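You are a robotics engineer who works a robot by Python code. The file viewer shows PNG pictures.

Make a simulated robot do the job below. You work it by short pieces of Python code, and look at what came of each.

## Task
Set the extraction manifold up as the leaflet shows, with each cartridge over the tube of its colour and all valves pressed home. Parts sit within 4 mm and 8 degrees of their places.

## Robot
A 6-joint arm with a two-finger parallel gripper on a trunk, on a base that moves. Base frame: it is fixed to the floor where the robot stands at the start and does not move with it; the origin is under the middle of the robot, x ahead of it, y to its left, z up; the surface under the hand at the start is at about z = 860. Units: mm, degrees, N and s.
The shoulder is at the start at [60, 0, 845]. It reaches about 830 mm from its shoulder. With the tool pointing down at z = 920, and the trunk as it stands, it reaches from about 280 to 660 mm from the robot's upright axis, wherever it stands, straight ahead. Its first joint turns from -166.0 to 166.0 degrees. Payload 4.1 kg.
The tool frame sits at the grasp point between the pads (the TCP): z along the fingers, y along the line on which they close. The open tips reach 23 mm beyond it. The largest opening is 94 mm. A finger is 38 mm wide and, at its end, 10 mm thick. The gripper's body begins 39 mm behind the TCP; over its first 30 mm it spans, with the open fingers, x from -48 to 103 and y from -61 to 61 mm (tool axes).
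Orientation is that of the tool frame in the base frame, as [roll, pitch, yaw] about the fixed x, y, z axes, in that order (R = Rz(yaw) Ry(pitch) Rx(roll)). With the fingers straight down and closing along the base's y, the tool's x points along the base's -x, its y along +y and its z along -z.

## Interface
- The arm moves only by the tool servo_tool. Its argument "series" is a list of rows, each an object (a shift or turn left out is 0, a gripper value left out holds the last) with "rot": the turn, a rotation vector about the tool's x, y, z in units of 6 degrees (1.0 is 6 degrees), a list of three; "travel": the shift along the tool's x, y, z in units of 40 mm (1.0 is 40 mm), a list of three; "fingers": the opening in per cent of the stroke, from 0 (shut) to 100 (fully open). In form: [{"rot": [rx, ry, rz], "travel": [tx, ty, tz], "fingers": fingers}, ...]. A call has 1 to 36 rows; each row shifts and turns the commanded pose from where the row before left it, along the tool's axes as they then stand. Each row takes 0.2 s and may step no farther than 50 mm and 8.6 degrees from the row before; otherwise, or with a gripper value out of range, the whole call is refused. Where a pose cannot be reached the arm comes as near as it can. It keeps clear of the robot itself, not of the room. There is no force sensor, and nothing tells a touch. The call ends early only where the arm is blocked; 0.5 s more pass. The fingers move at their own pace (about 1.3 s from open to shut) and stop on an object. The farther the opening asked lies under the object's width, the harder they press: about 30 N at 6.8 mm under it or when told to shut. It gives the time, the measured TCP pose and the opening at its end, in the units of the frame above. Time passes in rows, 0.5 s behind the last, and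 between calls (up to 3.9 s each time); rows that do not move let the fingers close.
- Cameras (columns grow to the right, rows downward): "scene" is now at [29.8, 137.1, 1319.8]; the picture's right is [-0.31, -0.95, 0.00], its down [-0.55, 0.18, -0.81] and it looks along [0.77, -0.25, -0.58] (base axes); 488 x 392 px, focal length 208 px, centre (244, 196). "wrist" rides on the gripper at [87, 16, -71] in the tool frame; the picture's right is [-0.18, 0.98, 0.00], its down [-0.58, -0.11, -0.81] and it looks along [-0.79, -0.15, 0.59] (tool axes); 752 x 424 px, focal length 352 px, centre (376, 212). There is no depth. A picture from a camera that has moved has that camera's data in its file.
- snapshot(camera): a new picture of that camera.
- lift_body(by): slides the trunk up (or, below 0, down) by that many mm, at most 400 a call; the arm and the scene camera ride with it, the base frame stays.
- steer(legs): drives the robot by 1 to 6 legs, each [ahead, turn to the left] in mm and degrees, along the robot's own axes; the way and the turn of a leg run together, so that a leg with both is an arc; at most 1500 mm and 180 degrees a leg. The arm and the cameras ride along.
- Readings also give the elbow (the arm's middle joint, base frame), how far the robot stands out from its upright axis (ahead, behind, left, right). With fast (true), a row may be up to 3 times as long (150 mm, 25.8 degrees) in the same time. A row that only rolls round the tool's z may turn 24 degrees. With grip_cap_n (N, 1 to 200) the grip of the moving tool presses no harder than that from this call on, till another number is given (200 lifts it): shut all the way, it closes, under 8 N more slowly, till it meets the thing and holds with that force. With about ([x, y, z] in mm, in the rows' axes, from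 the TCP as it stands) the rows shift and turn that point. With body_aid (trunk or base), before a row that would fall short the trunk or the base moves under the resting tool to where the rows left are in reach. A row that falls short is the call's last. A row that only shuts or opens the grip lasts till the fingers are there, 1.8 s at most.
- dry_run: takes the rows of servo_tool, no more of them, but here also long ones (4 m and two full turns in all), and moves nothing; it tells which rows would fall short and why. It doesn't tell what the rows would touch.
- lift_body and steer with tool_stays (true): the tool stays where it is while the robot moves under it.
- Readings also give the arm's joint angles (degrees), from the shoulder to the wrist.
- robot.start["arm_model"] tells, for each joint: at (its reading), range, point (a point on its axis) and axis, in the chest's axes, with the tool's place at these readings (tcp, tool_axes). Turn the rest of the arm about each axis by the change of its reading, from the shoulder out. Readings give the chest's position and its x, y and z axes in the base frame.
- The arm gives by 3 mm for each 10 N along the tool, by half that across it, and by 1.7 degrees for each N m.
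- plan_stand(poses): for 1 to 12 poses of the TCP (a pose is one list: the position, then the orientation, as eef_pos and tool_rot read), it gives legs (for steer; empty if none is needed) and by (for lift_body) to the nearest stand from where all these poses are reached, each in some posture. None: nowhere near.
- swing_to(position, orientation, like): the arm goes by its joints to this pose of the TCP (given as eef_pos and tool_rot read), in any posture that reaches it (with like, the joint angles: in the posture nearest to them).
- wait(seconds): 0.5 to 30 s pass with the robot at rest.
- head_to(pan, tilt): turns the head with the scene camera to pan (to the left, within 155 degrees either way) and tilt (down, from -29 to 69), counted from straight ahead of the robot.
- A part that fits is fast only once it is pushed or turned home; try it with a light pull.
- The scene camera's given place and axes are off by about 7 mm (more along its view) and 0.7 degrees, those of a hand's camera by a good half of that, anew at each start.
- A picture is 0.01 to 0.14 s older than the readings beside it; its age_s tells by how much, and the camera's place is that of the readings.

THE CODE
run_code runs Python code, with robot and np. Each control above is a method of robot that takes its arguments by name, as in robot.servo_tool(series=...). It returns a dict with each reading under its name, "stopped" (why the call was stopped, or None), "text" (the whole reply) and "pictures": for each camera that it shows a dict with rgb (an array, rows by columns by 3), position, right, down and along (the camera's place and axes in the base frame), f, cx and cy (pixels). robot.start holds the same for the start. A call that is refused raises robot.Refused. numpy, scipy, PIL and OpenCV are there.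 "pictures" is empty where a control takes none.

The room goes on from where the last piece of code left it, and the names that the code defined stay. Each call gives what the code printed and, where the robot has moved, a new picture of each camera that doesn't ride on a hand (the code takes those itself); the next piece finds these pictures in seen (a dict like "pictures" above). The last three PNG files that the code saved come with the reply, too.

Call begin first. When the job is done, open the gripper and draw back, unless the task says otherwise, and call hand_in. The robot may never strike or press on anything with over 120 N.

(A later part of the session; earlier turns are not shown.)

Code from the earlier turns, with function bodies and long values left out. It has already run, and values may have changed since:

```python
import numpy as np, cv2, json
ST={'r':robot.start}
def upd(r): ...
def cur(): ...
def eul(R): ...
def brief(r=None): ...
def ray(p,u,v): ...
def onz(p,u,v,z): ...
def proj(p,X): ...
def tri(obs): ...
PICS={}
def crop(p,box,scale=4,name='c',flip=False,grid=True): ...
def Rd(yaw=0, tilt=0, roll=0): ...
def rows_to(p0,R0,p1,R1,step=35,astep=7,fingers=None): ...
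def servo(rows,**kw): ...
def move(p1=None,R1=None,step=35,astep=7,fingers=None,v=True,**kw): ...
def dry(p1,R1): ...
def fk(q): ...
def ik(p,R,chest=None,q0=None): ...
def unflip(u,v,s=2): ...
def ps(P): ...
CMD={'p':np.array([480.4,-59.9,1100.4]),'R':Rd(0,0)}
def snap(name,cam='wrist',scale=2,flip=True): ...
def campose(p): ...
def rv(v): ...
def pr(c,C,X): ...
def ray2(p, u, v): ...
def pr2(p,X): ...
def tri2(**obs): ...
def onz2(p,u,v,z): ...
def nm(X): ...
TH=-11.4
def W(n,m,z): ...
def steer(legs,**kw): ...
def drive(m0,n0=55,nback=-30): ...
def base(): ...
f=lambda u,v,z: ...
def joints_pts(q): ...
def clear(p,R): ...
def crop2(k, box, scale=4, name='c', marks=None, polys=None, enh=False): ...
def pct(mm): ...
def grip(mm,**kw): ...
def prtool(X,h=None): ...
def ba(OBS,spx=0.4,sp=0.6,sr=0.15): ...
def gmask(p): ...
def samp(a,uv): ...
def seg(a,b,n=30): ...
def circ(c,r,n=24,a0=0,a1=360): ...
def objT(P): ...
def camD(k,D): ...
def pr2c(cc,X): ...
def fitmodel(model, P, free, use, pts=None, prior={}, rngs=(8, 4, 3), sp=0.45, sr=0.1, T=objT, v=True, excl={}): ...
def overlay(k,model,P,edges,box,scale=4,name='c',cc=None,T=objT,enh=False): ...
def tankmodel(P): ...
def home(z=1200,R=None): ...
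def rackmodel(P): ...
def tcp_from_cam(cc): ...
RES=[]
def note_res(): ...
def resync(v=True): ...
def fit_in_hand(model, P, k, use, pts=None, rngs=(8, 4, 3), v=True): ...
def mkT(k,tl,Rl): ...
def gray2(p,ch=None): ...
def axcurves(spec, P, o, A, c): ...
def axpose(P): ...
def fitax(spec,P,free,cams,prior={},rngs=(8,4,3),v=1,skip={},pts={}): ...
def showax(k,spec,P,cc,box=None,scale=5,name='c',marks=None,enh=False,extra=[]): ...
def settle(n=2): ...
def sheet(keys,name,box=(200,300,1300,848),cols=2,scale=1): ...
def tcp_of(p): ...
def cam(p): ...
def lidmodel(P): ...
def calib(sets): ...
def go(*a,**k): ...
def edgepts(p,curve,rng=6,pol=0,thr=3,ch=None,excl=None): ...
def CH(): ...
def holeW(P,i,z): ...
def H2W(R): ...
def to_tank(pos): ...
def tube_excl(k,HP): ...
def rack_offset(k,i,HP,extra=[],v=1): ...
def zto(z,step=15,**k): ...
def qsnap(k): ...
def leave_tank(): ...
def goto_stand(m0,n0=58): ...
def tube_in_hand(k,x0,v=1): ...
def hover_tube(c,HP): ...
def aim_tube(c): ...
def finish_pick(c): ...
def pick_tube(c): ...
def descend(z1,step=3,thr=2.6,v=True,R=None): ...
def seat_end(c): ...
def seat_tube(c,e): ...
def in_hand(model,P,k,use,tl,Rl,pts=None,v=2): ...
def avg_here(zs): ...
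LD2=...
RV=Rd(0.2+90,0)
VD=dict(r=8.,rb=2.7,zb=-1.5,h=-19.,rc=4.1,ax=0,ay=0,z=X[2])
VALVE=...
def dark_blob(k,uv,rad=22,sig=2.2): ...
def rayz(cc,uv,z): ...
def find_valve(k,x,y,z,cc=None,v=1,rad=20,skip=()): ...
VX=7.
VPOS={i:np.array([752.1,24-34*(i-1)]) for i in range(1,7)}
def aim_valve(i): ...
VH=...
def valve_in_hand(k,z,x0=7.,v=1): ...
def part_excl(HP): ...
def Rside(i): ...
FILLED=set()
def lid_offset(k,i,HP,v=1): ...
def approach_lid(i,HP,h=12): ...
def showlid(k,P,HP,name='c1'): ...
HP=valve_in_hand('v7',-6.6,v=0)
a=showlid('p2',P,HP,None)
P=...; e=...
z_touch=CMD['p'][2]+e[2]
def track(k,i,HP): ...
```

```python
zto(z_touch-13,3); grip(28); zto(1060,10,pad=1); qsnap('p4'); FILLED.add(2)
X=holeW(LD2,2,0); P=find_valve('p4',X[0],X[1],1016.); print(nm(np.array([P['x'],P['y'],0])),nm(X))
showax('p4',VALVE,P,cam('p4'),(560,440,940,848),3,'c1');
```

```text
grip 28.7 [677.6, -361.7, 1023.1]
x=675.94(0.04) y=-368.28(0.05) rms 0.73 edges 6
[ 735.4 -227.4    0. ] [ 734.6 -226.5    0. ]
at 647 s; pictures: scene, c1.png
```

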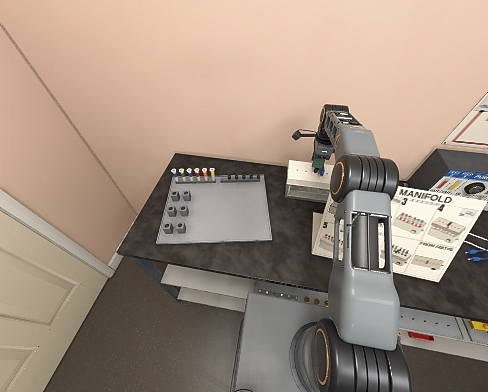

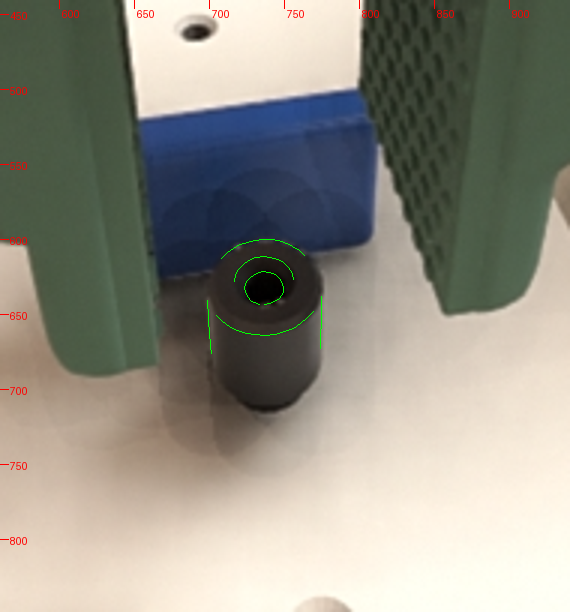

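```python
def leave_lid(i,z=1105):
    zto(max(CMD['p'][2],z),20)
    if i>2: go(W(722,-250,z+10),Rd(TH,0),v=False)
    go(W(690,-110,z+25),Rd(TH,0),v=False)
    go(W(520,-80,1190),Rd(TH,0),v=False)
def pick_valve(i):
    x,y=VPOS[i]; pos=np.array([x,y-VX,940.]); q,er=ik(pos-[0,0,30],RV); print(q,er); assert er<.5 and q[2]>22
    go([x-90,y,1060],Rd(30,0),fingers=pct(30),v=False); go(pos+[-15,0,60],RV,v=False); RES.clear()
    go(pos+[-4,0,30],RV,v=False); go(pos+[-2,0,15],RV,v=False); go(pos+[-1,0,7],RV,v=False); resync(); go(pos,RV,pad=1,v=False)
    for it in range(2):
        d,P=aim_valve(i)
        if np.linalg.norm(d)<0.6: break
        go(CMD['p']+d,pad=1,v=False)
    RES.clear(); zto(925,8); zto(916,5); zto(911.3,3,pad=1); qsnap('v4'); zs=[r[2]+911.3 for r in RES[:2]]+[tcp_of(PICS['v4'])[0][2]]*2
    grip(0,grip_cap_n=200); assert 13.5<ST['r']['grip_width']<16.5; qsnap('v5'); zs+=[tcp_of(PICS['v5'])[0][2]]*2; print(np.round(zs,1))
    zto(945,6,pad=1); go([x-28,y-15,1010],pad=1,v=False); qsnap('v7')
    HP=valve_in_hand('v7',904.3-np.mean(zs)); print('tip',HP['tip'].round(1))
    go([x-110,y,1090],Rd(20,0),v=False)
    return HP
def hover_valve(i,HP):
    approach_lid(i,HP); qsnap('p1'); H=valve_in_hand('p1',HP['z'],v=0); assert np.linalg.norm(H['tip']-HP['tip'])<1,(H['tip'],HP['tip'])
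    e,P=lid_offset('p1',i,HP); assert np.hypot(e[0],e[1])<4
    go(CMD['p']+[e[0],e[1],e[2]+3.5],step=3,pad=1,v=False)
    for it in range(3):
        qsnap('p2'); e,P=lid_offset('p2',i,HP,v=0)
        if np.hypot(e[0],e[1])<0.5 or it==2: break
        go(CMD['p']+[e[0],e[1],0],step=3,pad=1,v=False)
    return e,showlid('p2',P,HP,None)
def press_valve(i,HP,e):
    zt=CMD['p'][2]+e[2]; log=[]; last=-9
    for dz in (0,2,4,7,10,13,16,18,20,22,24):
        zto(zt-dz,2); qsnap('p3'); d=track('p3',i,HP); log.append('%d:%s'%(dz,d.tolist()))
        if dz<=7 and dz-d[2]>3.2: print(log); zto(zt+4,3); raise RuntimeError('stem did not enter')
        if dz>=20 and d[2]>11.8 and d[2]-last<0.35: break
        last=d[2]
    print(' '.join(log)); H=valve_in_hand('p3',HP['z'],v=0); print('slip',(H['tip']-HP['tip']).round(1))
    assert d[2]>11.8
    zto(zt-d[2],3); grip(28); zto(1060,10,pad=1); qsnap('p4'); FILLED.add(i)
    return crop2('p4',(600,440,900,848),4,None)
leave_lid(2); goto_stand(90,62); HP=pick_valve(2); goto_stand(-270); e,a=hover_valve(3,HP); a.save('c1.png')
```

```text
steer [[-89.3, 0.0], [0.0, 90.0], [317.5, 0.0], [0.0, -90.0]] -> [-35.8  90.4 -10.9] t 665.0 stop None
steer [[97.8, 0.0]] -> [ 62.9  90.  -11. ] t 666.7 stop None
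[ -3.4  71.2  47.9   0.   60.9 -97.8] 0.0
resync 3 [ 0.48 -0.76 -0.27  0.18  0.    0.12]
x=751.57(0.04) y=-11.37(0.05) rms 0.79 edges 6
aim [-1.1 -1.5  0. ] tcp-cmd [0.6 0.1 0.4]
x=752.03(0.04) y=-10.53(0.05) rms 0.97 edges 6
aim [ 0.5 -0.7  0. ] tcp-cmd [ 0.6  1.6 -0.8]
grip 14.7 [752.4, -19.6, 912.0]
[910.6 910.6 912.3 912.3 912.1 912.1]
x=7.34(0.05) y=0.18(0.04) ay=0.06(0.14) rms 0.58 edges 6
tip [  7.3   0.2 -42.5]
steer [[-93.2, 0.0], [0.0, 89.6], [-359.4, 0.0], [0.0, -90.0]] -> [ -36.5 -272.4  -11.8] t 695.5 stop None
steer [[94.5, 0.0]] -> [  58.5 -274.5  -11.9] t 696.6 stop None
{'q': [0.2, 57.8, 49.3, 0.0, 73.0, -90.3], 'ikerr': np.float64(0.0), 'fore': np.float64(141.0), 'hand': np.float64(150.0)}
resync 3 [ 1.17  0.56 -1.15 -0.1  -0.04 -0.07]
n=735.27(0.05) m=-250.75(0.09) z=993.39(0.12) yaw=-0.21(0.06)
hole - tip (n,m,z) [  1.2  -1.3 -12.4]  tcp-cmd [-0.3  1.1 -0.2]
hole - tip (n,m,z) [-0.7 -0.2 -3.7]  tcp-cmd [0.4 0.7 1.1]
hole - tip (n,m,z) [-0.1  0.2 -3.6]  tcp-cmd [-0.4  0.5  1.2]
at 708 s; pictures: scene, c1.png
```

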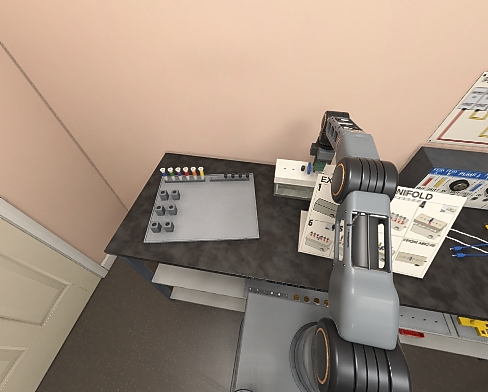

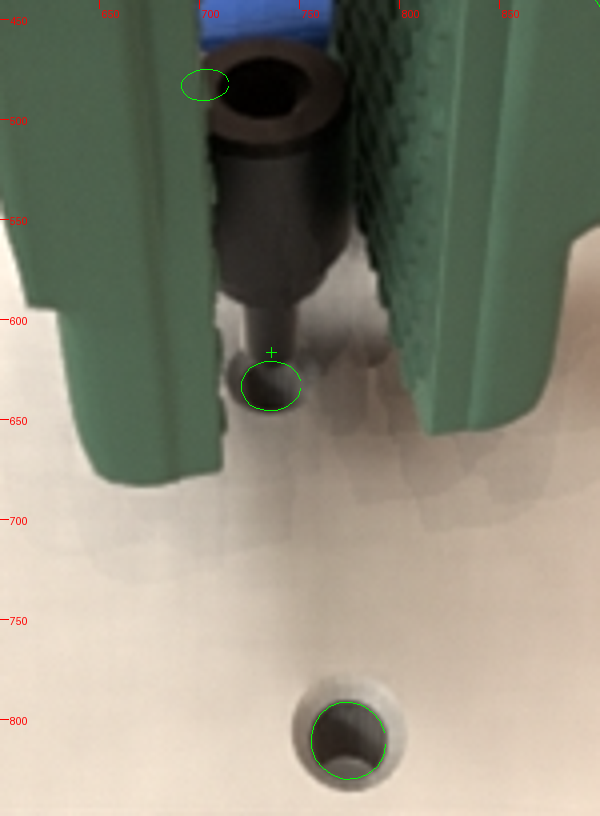

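```python
b=press_valve(3,HP,e)
leave_lid(3); goto_stand(70,62); HP=pick_valve(3); goto_stand(-290); e,a=hover_valve(4,HP); sheet([b,a],'c1')
```

```text
0:[0.8, 0.3, 0.1] 2:[0.2, 0.8, 1.8] 4:[0.2, 0.9, 3.0] 7:[0.2, 0.9, 6.3] 10:[0.2, 0.8, 7.5] 13:[0.2, 0.9, 8.7] 16:[0.2, 1.0, 12.4] 18:[0.2, 0.9, 13.0] 20:[0.2, 0.9, 13.0]
slip [-0.9 -0.   0. ]
grip 27.4 [663.1, -423.7, 1022.4]
steer [[-88.0, 0.0], [0.0, 90.5], [342.4, 0.0], [0.0, -90.0]] -> [-28.5  64.3 -10.5] t 736.0 stop None
steer [[90.5, 0.0]] -> [ 61.8  64.6 -10.4] t 737.7 stop None
[ -2.1  73.5  43.4   0.   63.1 -98.6] 0.0
resync 3 [ 0.24 -0.76  0.91  0.18 -0.36 -0.  ]
x=751.80(0.04) y=-44.86(0.05) rms 0.85 edges 6
aim [-1.  -2.8  0. ] tcp-cmd [ 0.8  1.9 -0.9]
x=751.82(0.04) y=-45.60(0.05) rms 0.83 edges 6
aim [ 0.1 -0.1  0. ] tcp-cmd [ 0.7  1.3 -0.8]
grip 14.6 [752.4, -53.5, 911.7]
[910.5 911.6 911.3 911.3 911.3 911.3]
x=8.29(0.06) y=-0.05(0.04) ay=0.29(0.15) rms 0.64 edges 6
tip [  8.1  -0.1 -42.1]
steer [[-93.1, 0.0], [0.0, 89.1], [-354.2, 0.0], [0.0, -90.0]] -> [ -27.4 -283.5  -10.4] t 766.0 stop None
steer [[0.0, -1.0]] -> [ -27.3 -283.6  -11.4] t 766.6 stop None
steer [[85.3, 0.0]] -> [  60.  -283.9  -11.5] t 768.0 stop None
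{'q': [3.2, 57.4, 49.9, 0.0, 72.7, -92.9], 'ikerr': np.float64(0.0), 'fore': np.float64(142.0), 'hand': np.float64(152.0)}
resync 3 [-0.4  -0.78  0.7  -0.05 -0.08  0.02]
n=735.10(0.07) m=-250.78(0.09) z=994.73(0.12) yaw=-0.28(0.06)
hole - tip (n,m,z) [  0.5  -1.9 -12.1]  tcp-cmd [0.2 1.7 0.8]
hole - tip (n,m,z) [-0.2  0.2 -4. ]  tcp-cmd [0.5 1.6 0.4]
at 779 s; pictures: scene, c1.png
```

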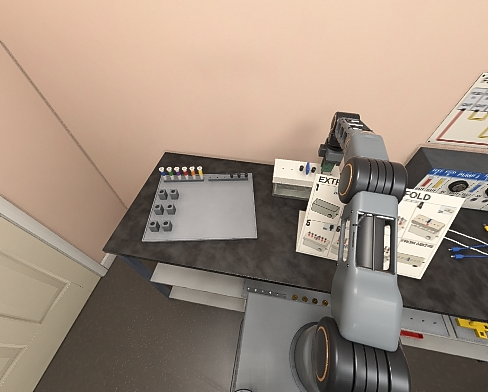

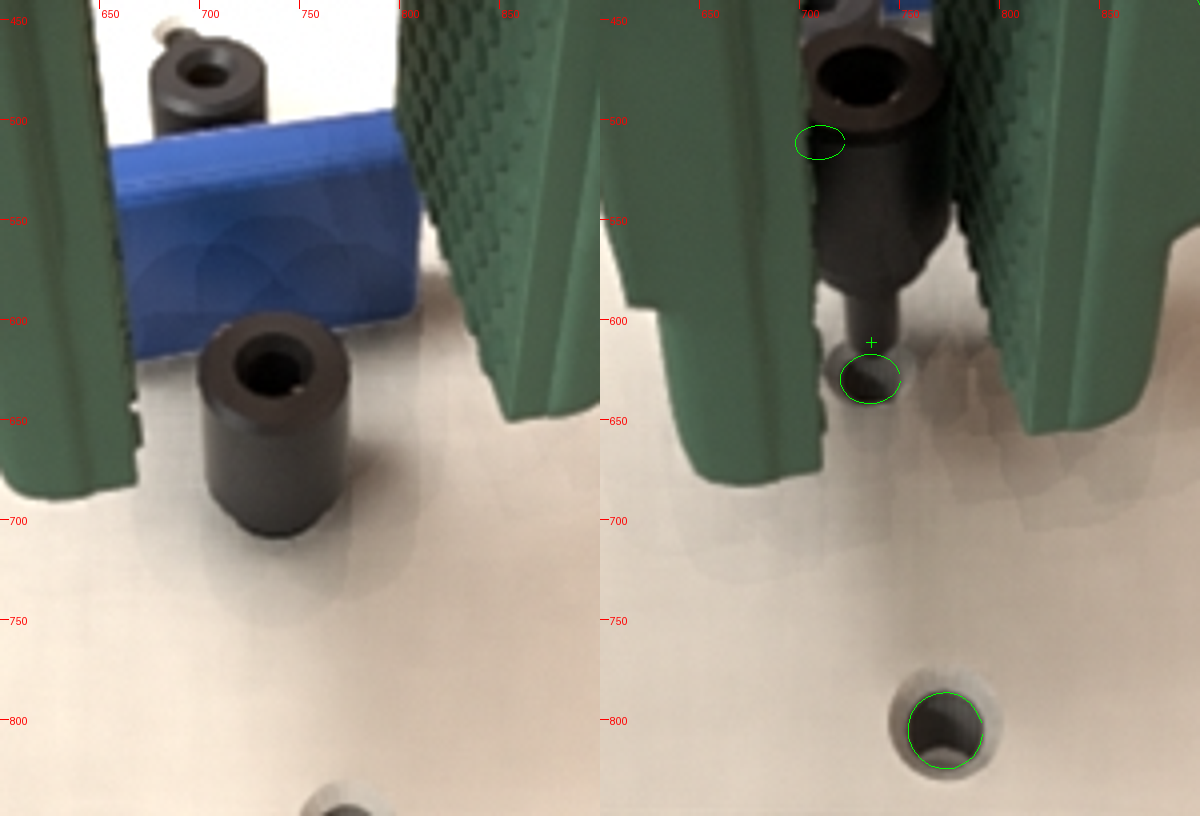

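```python
b=press_valve(4,HP,e)
_lid_offset=lid_offset
def lid_offset(k,i,HP,v=1):
    e,P=_lid_offset(k,i,HP,v); return e-0.6*H2W(Rside(i))[:,0],P
leave_lid(4); goto_stand(50,62); HP=pick_valve(4); goto_stand(-290); e,a=hover_valve(5,HP); sheet([b,a],'c1')
```

```text
0:[0.6, 0.3, 0.8] 2:[0.1, 0.8, 2.4] 4:[0.1, 0.6, 3.6] 7:[0.1, 0.8, 6.8] 10:[0.1, 0.7, 7.9] 13:[0.1, 0.8, 9.1] 16:[0.1, 0.7, 12.8] 18:[0.0, 0.7, 13.3] 20:[0.0, 0.7, 13.3]
slip [0.7 0.3 0. ]
grip 28.4 [656.5, -458.4, 1022.0]
steer [[-88.7, 0.0], [0.0, 90.1], [334.1, 0.0], [0.0, -90.0]] -> [-25.2  55.5 -12.1] t 806.7 stop None
steer [[87.2, 0.0]] -> [ 60.8  53.2 -12.1] t 807.9 stop None
[  -1.9   76.1   38.4    0.    65.6 -100.4] 0.0
resync 3 [ 2.52 -1.88 -0.12  0.09  0.03 -0.18]
x=752.38(0.04) y=-78.89(0.05) rms 0.83 edges 6
aim [ 0.5 -2.3  0. ] tcp-cmd [-0.2  1.4 -0.5]
x=751.95(0.04) y=-79.15(0.05) rms 0.84 edges 6
aim [-0.8 -0.6  0. ] tcp-cmd [ 0.1  1.8 -1.4]
grip 14.2 [751.4, -86.5, 909.8]
[910.  910.3 909.6 909.6 909.9 909.9]
x=8.04(0.00) y=-0.22(0.05) ay=0.45(0.13) rms 0.98 edges 6
tip [  7.8  -0.2 -40.7]
steer [[-92.8, 0.0], [0.0, 90.8], [-344.2, 0.0], [0.0, -90.0]] -> [ -26.8 -288.9  -11. ] t 837.1 stop None
steer [[84.8, 0.0]] -> [  60.3 -287.3  -10.9] t 838.5 stop None
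{'q': [6.8, 58.1, 48.8, 0.0, 73.1, -96.0], 'ikerr': np.float64(0.0), 'fore': np.float64(140.0), 'hand': np.float64(153.0)}
resync 3 [-1.22  1.66  1.39  0.07 -0.11 -0.07]
n=734.44(0.10) m=-250.76(0.07) z=994.12(0.11) yaw=-0.29(0.06)
hole - tip (n,m,z) [ -0.    0.5 -11.3]  tcp-cmd [-0.  -0.8 -0.6]
hole - tip (n,m,z) [-0.1  1.4 -3.2]  tcp-cmd [ 0.3 -1.1 -0.9]
hole - tip (n,m,z) [ 0.2  0.2 -3.1]  tcp-cmd [ 0.7 -1.3 -0.8]
at 851 s; pictures: scene, c1.png
```

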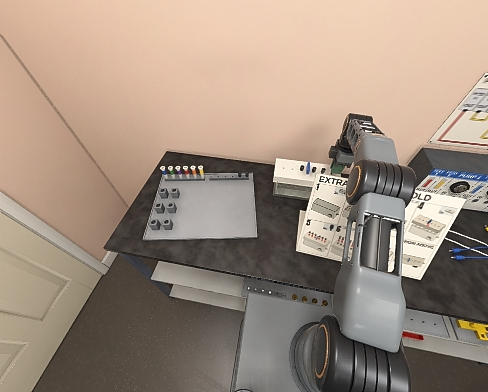

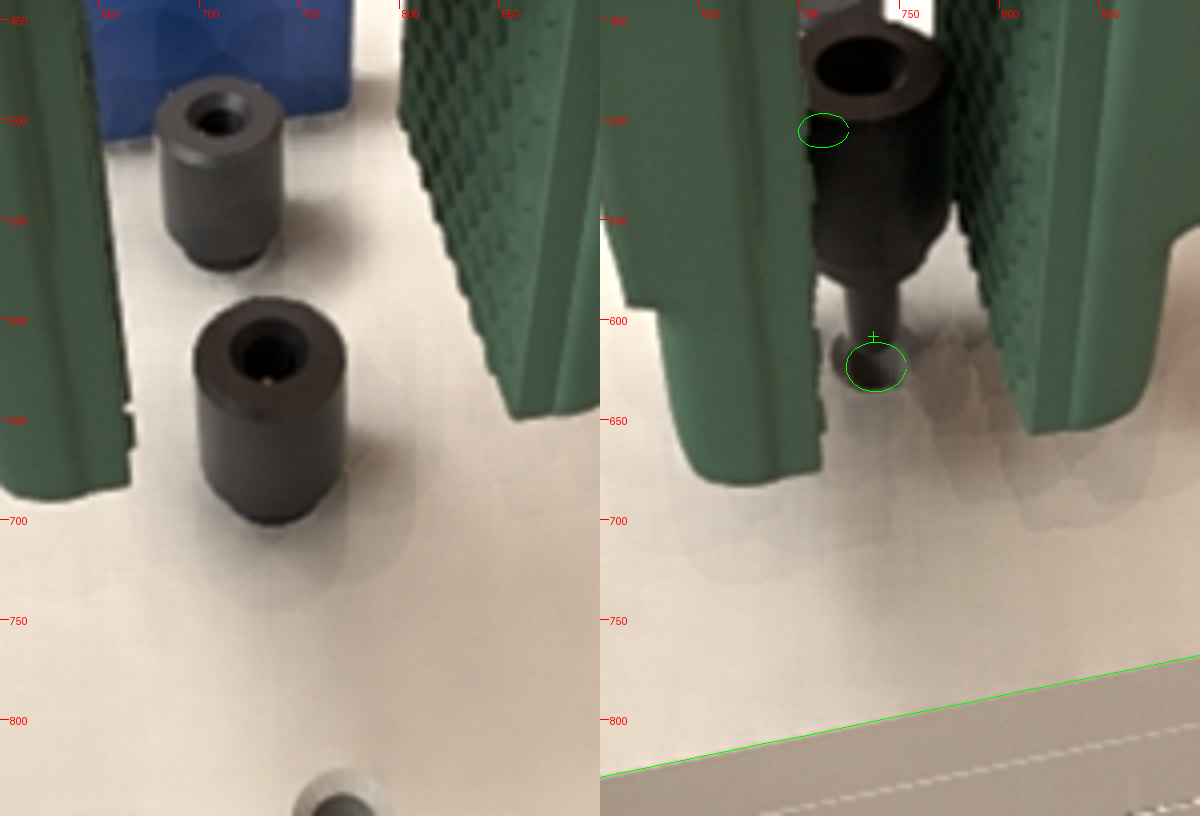

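```python
b=press_valve(5,HP,e)
VPOS={i:np.array([752.0,23.0-34*(i-1)]) for i in range(1,7)}
leave_lid(5); goto_stand(30,65); HP=pick_valve(5); goto_stand(-170); e,a=hover_valve(1,HP); sheet([b,a],'c1')
```

```text
0:[0.0, 0.2, -0.7] 2:[-0.0, 0.4, 1.4] 4:[-0.0, 0.4, 2.1] 7:[-0.1, 0.4, 5.3] 10:[-0.0, 0.4, 7.5] 13:[-0.0, 0.4, 8.7] 16:[-0.1, 0.4, 11.9] 18:[-0.1, 0.4, 13.1] 20:[-0.1, 0.4, 13.1]
slip [ 0.5  0.6 -0. ]
grip 27.6 [649.6, -493.2, 1022.0]
steer [[-89.1, 0.0], [0.0, 89.5], [318.3, 0.0], [0.0, -90.0]] -> [-29.8  25.9 -10.6] t 878.5 stop None
steer [[94.8, 0.0]] -> [ 65.9  25.6 -10.6] t 880.1 stop None
[   0.4   76.7   37.1    0.    66.2 -101.2] 0.0
resync 3 [-1.03  1.09  1.09  0.09  0.06  0.  ]
x=752.95(0.04) y=-112.86(0.05) rms 0.76 edges 6
aim [0.1 0.8 0. ] tcp-cmd [ 0.8 -0.7 -0.4]
x=752.27(0.04) y=-113.73(0.05) rms 0.88 edges 6
aim [-0.7 -0.9  0. ] tcp-cmd [ 0.9 -0.7 -1.2]
grip 14.6 [752.2, -121.2, 910.5]
[911.  910.9 910.1 910.1 910.1 910.1]
x=6.21(0.05) y=0.22(0.04) ay=0.18(0.04) rms 0.67 edges 6
tip [  6.1   0.2 -41.2]
steer [[-96.2, 0.0], [0.0, 89.2], [-194.3, 0.0], [0.0, -90.0]] -> [ -29.4 -169.   -10.3] t 908.5 stop None
steer [[0.0, -1.1]] -> [ -29.2 -169.2  -11.5] t 909.1 stop None
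steer [[87.2, 0.0]] -> [  59.9 -168.5  -11.4] t 910.5 stop None
{'q': [1.4, 57.4, 49.9, 0.0, 72.7, 88.8], 'ikerr': np.float64(0.0), 'fore': np.float64(154.0), 'hand': np.float64(161.0)}
resync 3 [ 0.02  0.66 -0.7   0.01 -0.1   0.02]
n=734.69(0.07) m=-250.84(0.09) z=993.28(0.12) yaw=-0.27(0.06)
hole - tip (n,m,z) [ -0.6  -0.1 -12.6]  tcp-cmd [ 0.7 -0.2 -0.1]
hole - tip (n,m,z) [ 0.8 -0.  -3.3]  tcp-cmd [-0.3 -0.2  0.2]
hole - tip (n,m,z) [-0.1 -1.4 -3.3]  tcp-cmd [ 0.4  0.5 -0.1]
hole - tip (n,m,z) [-0.2 -0.6 -3.3]  tcp-cmd [-1.  -0.2  0.3]
at 921 s; pictures: scene, c1.png
```

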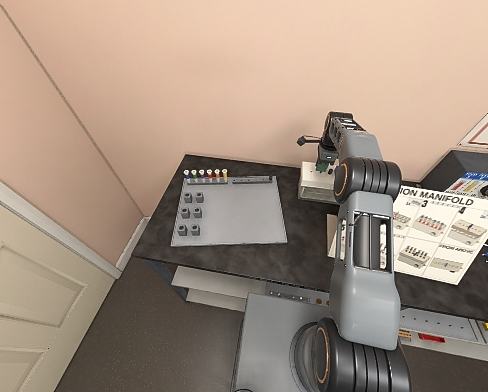

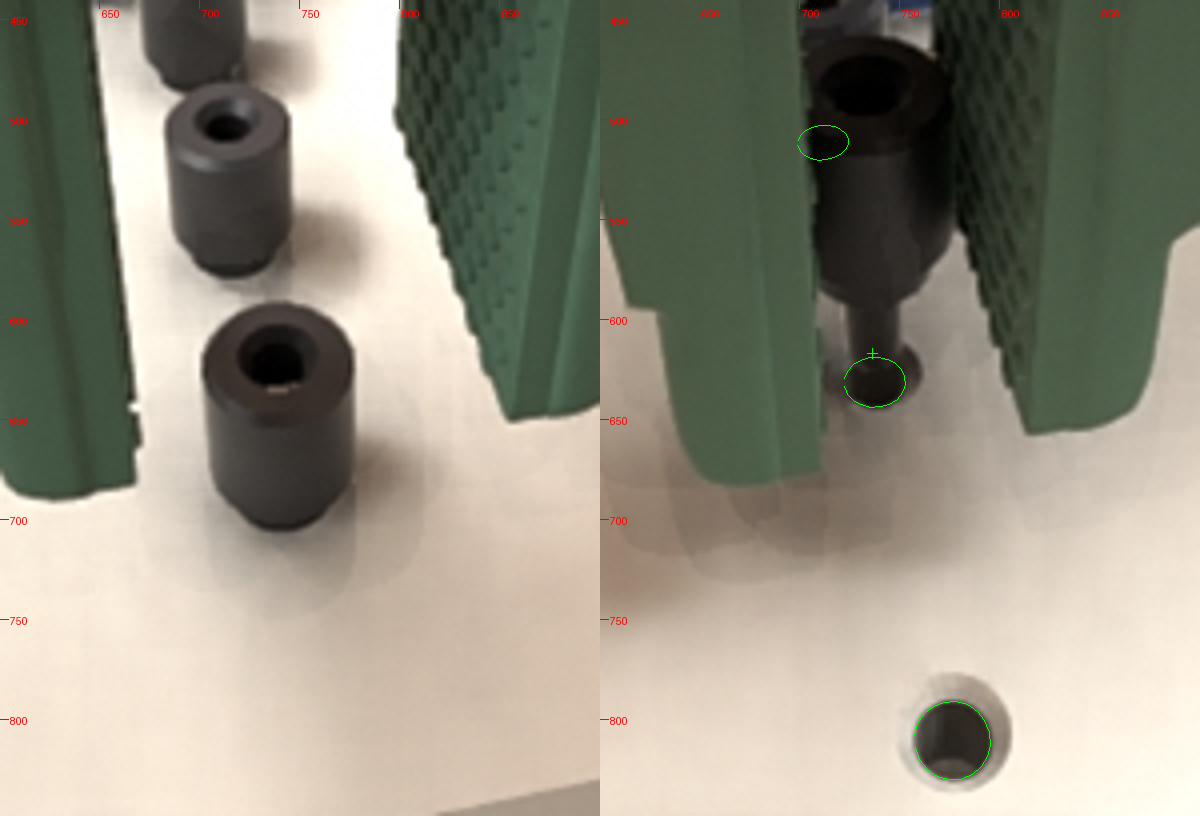

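```python
b=press_valve(1,HP,e)
def pick_valve(i,s=-1):
    RV=Rd(0.2+90*s,0)
    x,y=VPOS[i]; pos=np.array([x,y-s*VX,940.]); q,er=ik(pos-[0,0,30],RV); print(q,er); assert er<.5 and q[2]>22
    go([x-90,y+20,1080],Rd(30*s,0),fingers=pct(30),v=False); go(pos+[-25,20,90],RV,v=False); go(pos+[-15,0,60],RV,v=False); RES.clear()
    go(pos+[-6,0,30],RV,v=False); go(pos+[-4,0,15],RV,v=False); go(pos+[-3,0,7],RV,v=False); resync(); go(pos,RV,pad=1,v=False)
    for it in range(2):
        d,P=aim_valve(i)
        if np.linalg.norm(d)<0.6: break
        go(CMD['p']+d,pad=1,v=False)
    RES.clear(); zto(925,8); zto(916,5); zto(911.3,3,pad=1); qsnap('v4'); zs=[r[2]+911.3 for r in RES[:2]]+[tcp_of(PICS['v4'])[0][2]]*2; brief()
    grip(0,grip_cap_n=200); assert 13.5<ST['r']['grip_width']<16.5; qsnap('v5'); zs+=[tcp_of(PICS['v5'])[0][2]]*2; print(np.round(zs,1))
    zto(945,6,pad=1); go([x-28,y+15,1010],pad=1,v=False); qsnap('v7')
    HP=valve_in_hand('v7',904.3-np.mean(zs)); print('tip',HP['tip'].round(1))
    go([x-110,y+20,1090],Rd(20*s,0),v=False)
    return HP
leave_lid(1); goto_stand(0,66); HP=pick_valve(6); goto_stand(-150); e,a=hover_valve(0,HP); sheet([b,a],'c1')
```

```text
0:[0.4, -0.4, -0.2] 2:[-0.1, -1.1, 1.4] 4:[-0.0, -1.1, 2.7] 7:[-0.1, -1.1, 5.9] 10:[-0.1, -1.1, 7.3] 13:[-0.1, -1.2, 8.1] 16:[-0.1, -1.2, 12.1] 18:[-0.1, -1.2, 12.2] 20:[-0.1, -1.2, 12.2]
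slip [-0.8  0.3  0. ]
grip 28.7 [683.7, -325.7, 1021.8]
steer [[-88.4, 0.0], [0.0, 90.0], [168.8, 0.0], [0.0, -90.0]] -> [-30.5   3.4 -11.2] t 945.8 stop None
steer [[96.5, 0.0]] -> [ 69.    3.4 -11.3] t 947.2 stop None
[-0.6 77.1 36.3  0.  66.6 79.1] 0.0
resync 3 [ 0.15  0.61  0.7  -0.09 -0.06  0.09]
x=752.87(0.04) y=-144.84(0.05) rms 1.01 edges 6
aim [1.3 1.9 0. ] tcp-cmd [-0.5  0.3 -0.9]
x=753.71(0.04) y=-146.76(0.05) rms 0.83 edges 6
aim [ 0.4 -1.2  0. ] tcp-cmd [-0.  -0.4  0.7]
t 957.8 pos [752.4, -140.1, 910.3] rot [-180.0, 0.1, 90.3] grip 29.1 J [-0.6, 78.4, 0.0, 33.7, -0.2, 68.0, 79.1] stop None trunk [-583.0, 7.0]
grip 14.4 [752.6, -139.9, 910.3]
[911.1 911.1 910.1 910.1 909.9 909.9]
x=6.15(0.06) y=0.05(0.04) ay=-0.16(0.16) rms 0.83 edges 6
tip [  6.2   0.1 -41.2]
steer [[-97.6, 0.0], [0.0, 89.9], [-151.9, 0.0], [0.0, -90.0]] -> [ -30.3 -148.   -10.6] t 975.4 stop None
steer [[88.3, 0.0]] -> [  57.6 -146.8  -10.5] t 976.7 stop None
{'q': [1.1, 58.3, 48.6, 0.0, 73.1, 90.1], 'ikerr': np.float64(0.0), 'fore': np.float64(169.0), 'hand': np.float64(178.0)}
resync 3 [-0.31 -1.57 -0.41  0.18 -0.01  0.29]
n=734.70(0.10) m=-250.25(0.07) z=994.82(0.12) yaw=-0.32(0.06)
hole - tip (n,m,z) [ -0.1  -1.2 -11.5]  tcp-cmd [0.5 1.4 0.4]
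hole - tip (n,m,z) [ 0.8 -1.3 -4.2]  tcp-cmd [-0.2  2.4  0.6]
hole - tip (n,m,z) [-0.5 -0.7 -3.7]  tcp-cmd [ 0.5  1.2 -0.5]
at 986 s; pictures: scene, c1.png
```

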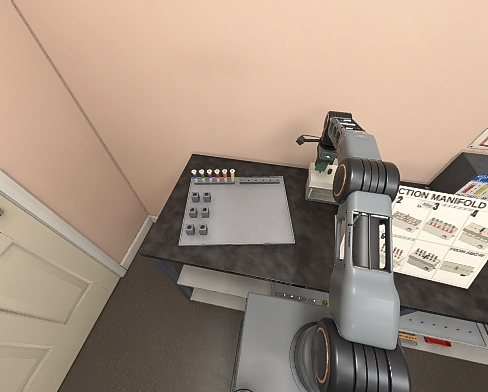

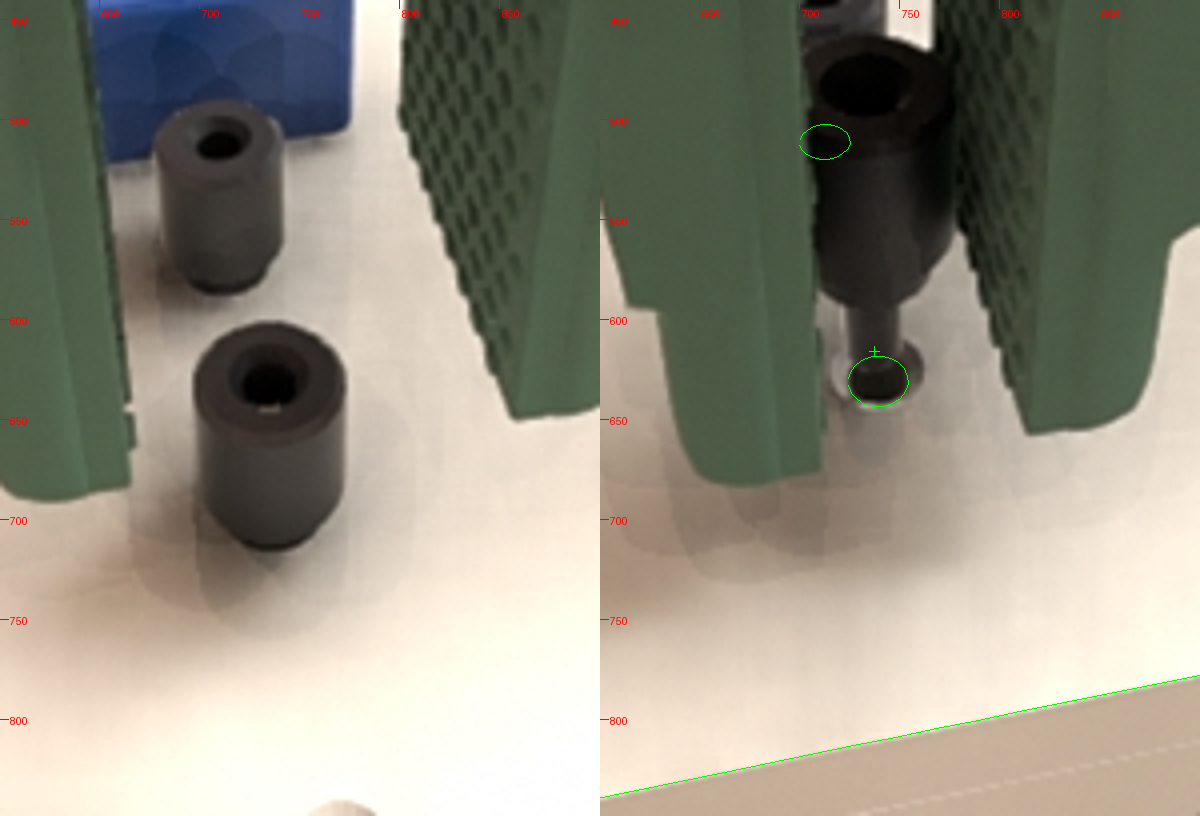

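```python
b=press_valve(0,HP,e)
zto(1090,20)
go(W(715,-235,1095),Rd(TH+10,0),fingers=100,v=False)
go(W(712,-250,1065),Rd(TH+10,8),pad=1,v=False); print(clear(CMD['p'],CMD['R'])); snap('q1')
go(W(712,-225,1065),Rd(TH+10,8),pad=1,v=False); qsnap('q2')
for k in ('q1','q2'):
    P,cs=fitmodel(lidmodel,LD2,['n','m','z','yaw'],{k:[('B',0),('L',0),('R',0),('F',0)]},rngs=(8,4,3),sp=0.001,sr=0.001,prior=dict(z=0.5,m=1),v=1)
    for i in range(6):
        X=holeW(P,i,0); print(i,end=' ')
        try:
            Q=fitax(VALVE,dict(VD,x=X[0],y=X[1],z=P['z']+22),['x','y','z'],{k:cam(k)},prior=dict(x=.15,y=.15),rngs=(4,3),v=0); print('top over lid %.1f'%(Q['z']-P['z']),Q['nob'],round(Q['rms'],1))
        except Exception as ex: print('hidden')
```

```text
0:[-0.1, -1.1, 0.0] 2:[0.0, -0.3, 1.2] 4:[0.1, -0.4, 2.6] 7:[0.1, -0.4, 5.5] 10:[0.1, -0.4, 7.6] 13:[0.0, -0.4, 8.7] 16:[0.1, -0.4, 11.5] 18:[0.0, -0.4, 12.9] 20:[0.0, -0.4, 12.9]
slip [-0.3  0.3  0. ]
grip 28.2 [691.8, -291.4, 1023.9]
{'q': [11.7, 47.4, 65.6, 3.3, 59.6, -22.3], 'ikerr': np.float64(0.0), 'fore': np.float64(147.0), 'hand': np.float64(117.0)}
n=733.07(0.17) m=-250.36(0.07) z=994.70(0.06) yaw=-0.39(0.13)
0 top over lid 22.0 0 0.0
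1 top over lid 21.8 6 0.9
2 top over lid 21.8 6 0.7
3 top over lid 21.9 6 0.7
4 top over lid 21.9 3 0.9
5 top over lid 21.6 6 0.8
n=734.16(0.18) m=-250.28(0.06) z=994.09(0.07) yaw=-0.39(0.11)
0 top over lid 378.6 0 0.0
1 top over lid 21.7 6 0.7
2 top over lid 21.8 6 0.8
3 top over lid 21.7 6 0.8
4 top over lid 21.7 5 0.8
5 top over lid 21.4 6 0.8
at 1001 s; pictures: scene, q1.png
```

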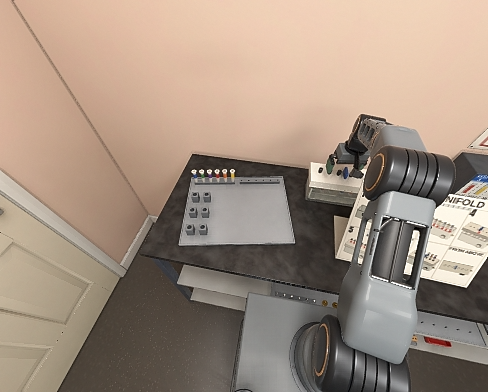

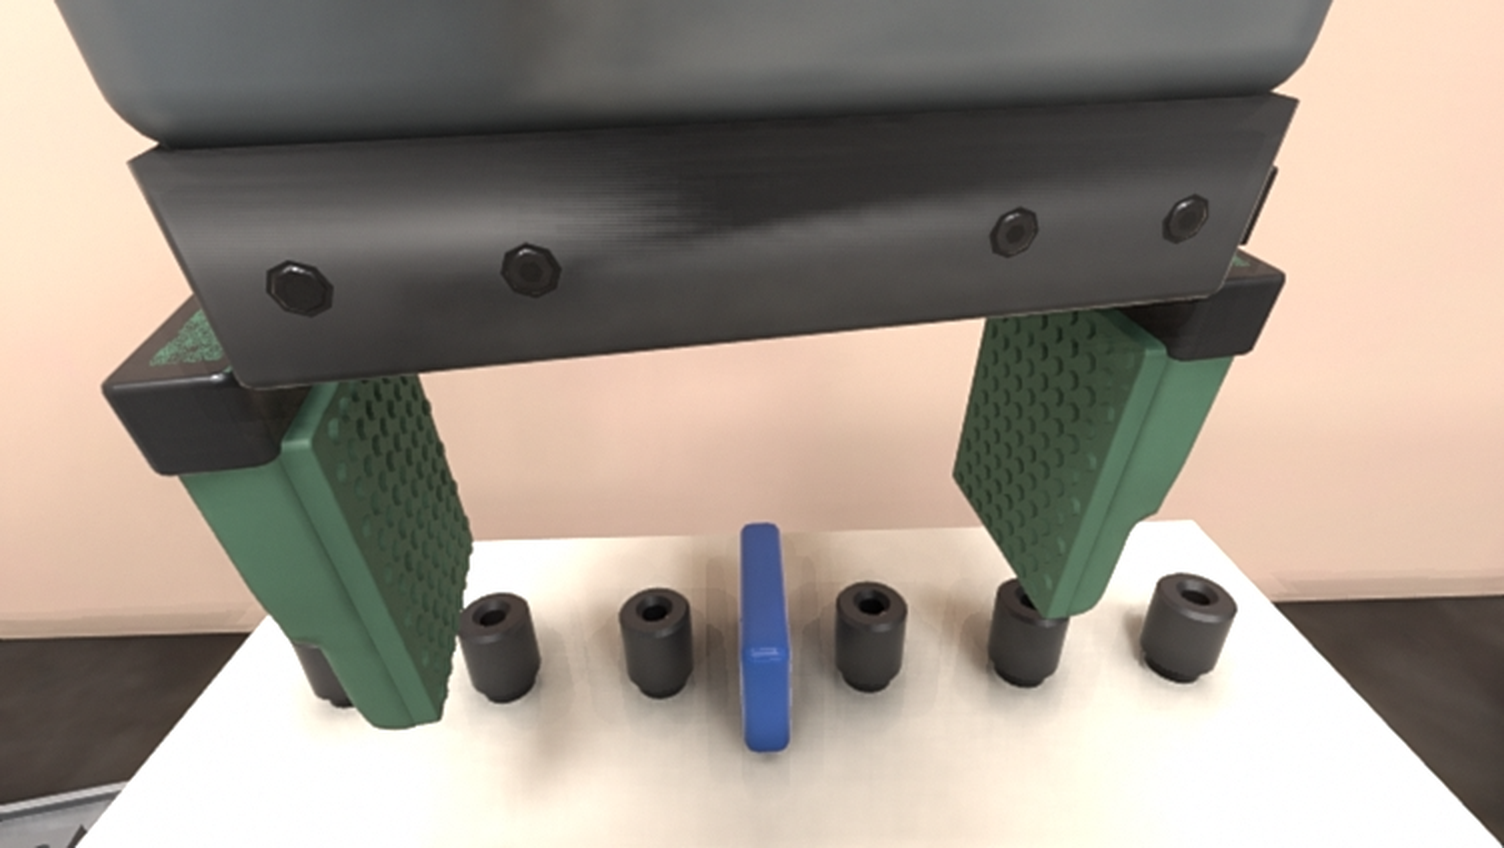

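```python
go(W(722,-200,1100),Rd(TH,0),v=False)
leave_lid(0); goto_stand(270,58)
go([660,145,1010],Rd(10,0),pad=1,v=False); snap('n1')
go([700,60,1020],Rd(60,0),pad=1,v=False); snap('n2')
```

```text
steer [[-89.6, 0.0], [0.0, 89.1], [418.1, 0.0], [0.0, -90.0]] -> [-36.9 267.7 -12.9] t 1016.4 stop None
steer [[0.0, 1.5]] -> [-37.2 267.9 -11.4] t 1017.1 stop None
steer [[95.2, 0.0]] -> [ 60.6 267.  -11.5] t 1018.5 stop None
at 1023 s; pictures: scene, n1.png, n2.png
```

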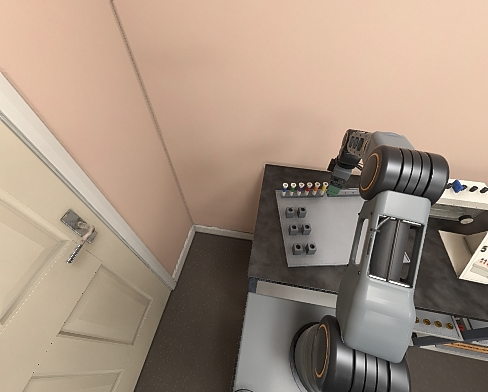

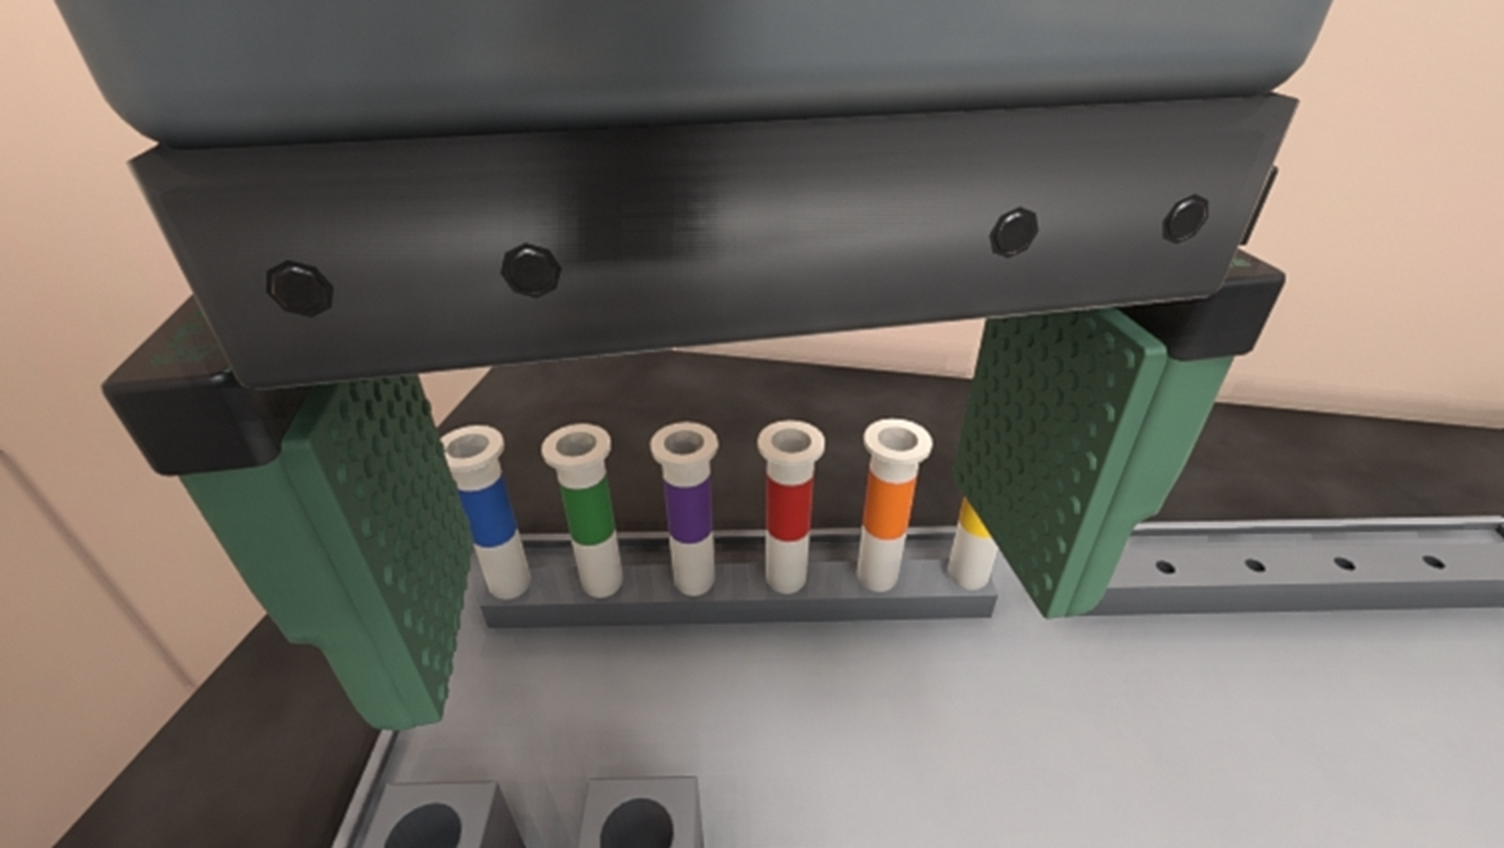

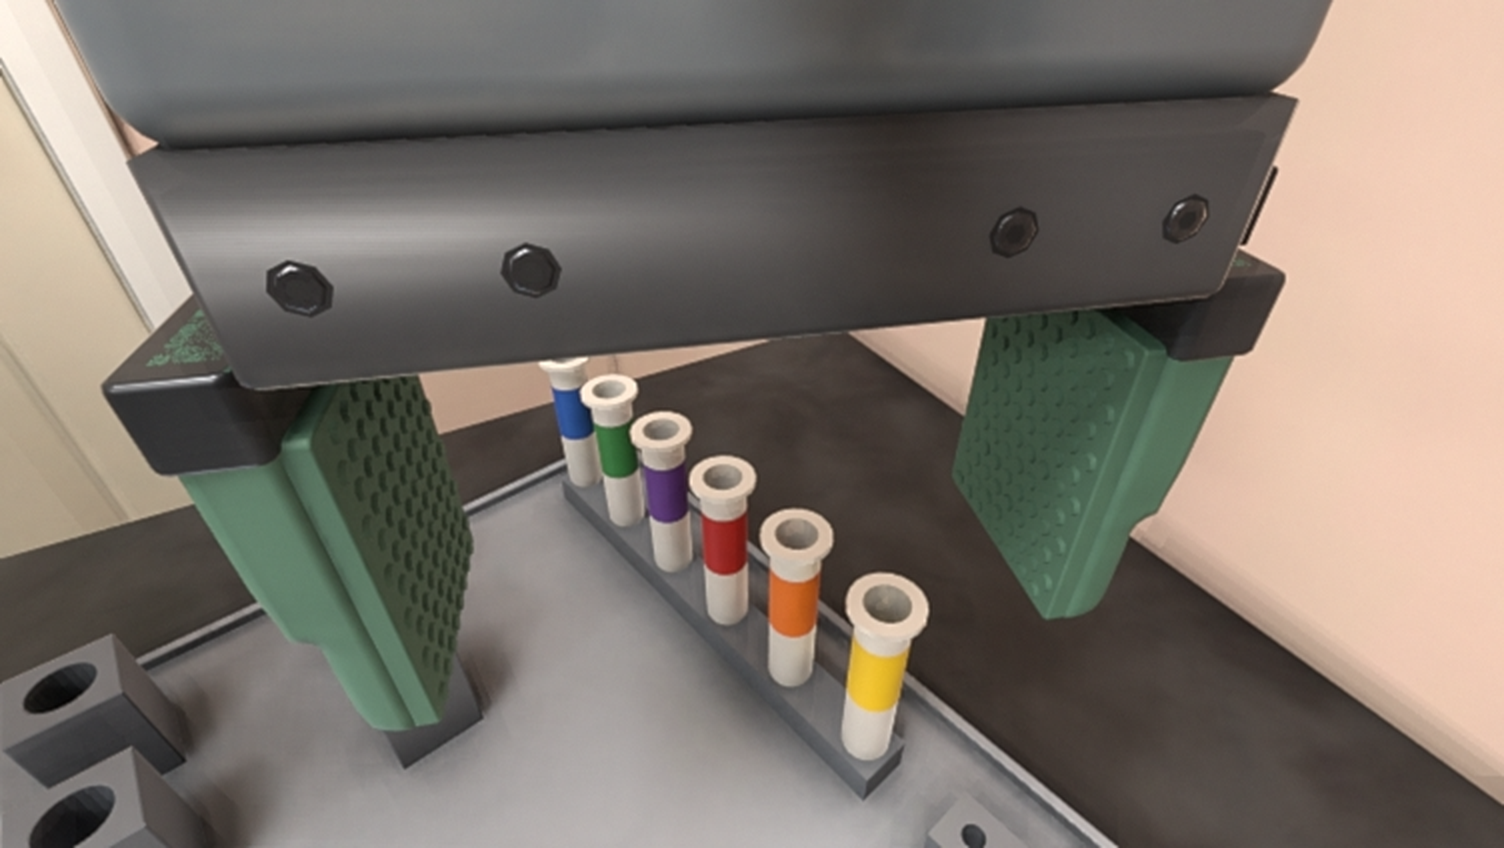

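```python
CT={'yellow':dict(n2=(887,602),r1=(478,423),r3=(243,608)),'orange':dict(n1=(897,438),n2=(796,535)),'red':dict(n1=(791,440),n2=(722,477)),'purple':dict(n1=(684,442),n2=(661,429)),'green':dict(n1=(576,443),n2=(609,389))}
CP={}
for c,o in CT.items():
    X,e=tri2(**o); CP[c]=X; print(c,X,nm(X),e)
CP['blue']=onz2('n1',471,444,CP['green'][2]); print(CP['blue'])
CART=[('bore','full','ri',0,0,-1,None),('far','far','rf',0,70,0,'v'),('sl','sl','r',lambda P:P['b1']-4,-50,0,'v'),('sr','sr','r',lambda P:P['b1']-4,-50,0,'v'),('b1','near','r','b1',55,0,'v'),('b2','near','r','b2',55,0,'v'),('bot','near','r','h',50,0,'v')]
CD=dict(ri=6.5,rf=11.3,r=7.8,b1=-12,b2=-36,h=-62,ax=0,ay=0)
CF={}
for c in ('orange','red','purple'):
    CF[c]=fitax(CART,dict(CD,x=CP[c][0],y=CP[c][1],z=CP[c][2]),['x','y','z','ri','rf','r','b1','b2','h','ax','ay'],{k:cam(k) for k in ('n1','n2')},rngs=(7,4,3),v=1)
sheet([showax(k,CART,CF['orange'],cam(k),scale=6,name=None) for k in ('n1','n2')],'c1')
```

```text
yellow [751.4  62.7 944.3] [724.2 210.  944.3] [[3.0, 1.0], [-3.1, -0.3], [3.1, 0.1]]
orange [750.6  97.1 944.6] [716.6 243.5 944.6] [[0.8, 1.9], [0.5, -2.2]]
red [750.2 130.9 944.9] [709.5 276.6 944.9] [[0.4, 1.2], [0.3, -1.2]]
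purple [750.2 164.7 944.9] [702.8 309.7 944.9] [[0.2, 0.6], [0.1, -0.6]]
green [750.2 198.5 945. ] [696.2 342.9 945. ] [[0.3, 1.0], [0.2, -0.8]]
[750.82278222 231.57897642 945.        ]
x=750.54(0.14) y=96.80(0.02) z=944.73(0.16) ri=6.23(0.10) rf=10.53(0.15) r=7.71(0.05) b1=-12.11(0.18) b2=-37.52(0.23) h=-63.84(0.33) ax=0.10(0.09) ay=-0.07(0.26) rms 0.67 edges 14
x=750.54(0.16) y=130.68(0.10) z=944.65(0.16) ri=6.22(0.09) rf=10.61(0.16) r=7.68(0.06) b1=-12.16(0.18) b2=-37.46(0.24) h=-64.03(0.36) ax=0.15(0.18) ay=-0.03(0.29) rms 0.72 edges 14
x=750.46(0.18) y=164.61(0.12) z=944.63(0.17) ri=6.24(0.10) rf=10.66(0.16) r=7.66(0.07) b1=-12.13(0.18) b2=-37.41(0.22) h=-63.79(0.34) ax=-0.05(0.22) ay=0.25(0.30) rms 0.64 edges 14
at 1023 s; pictures: c1.png
```

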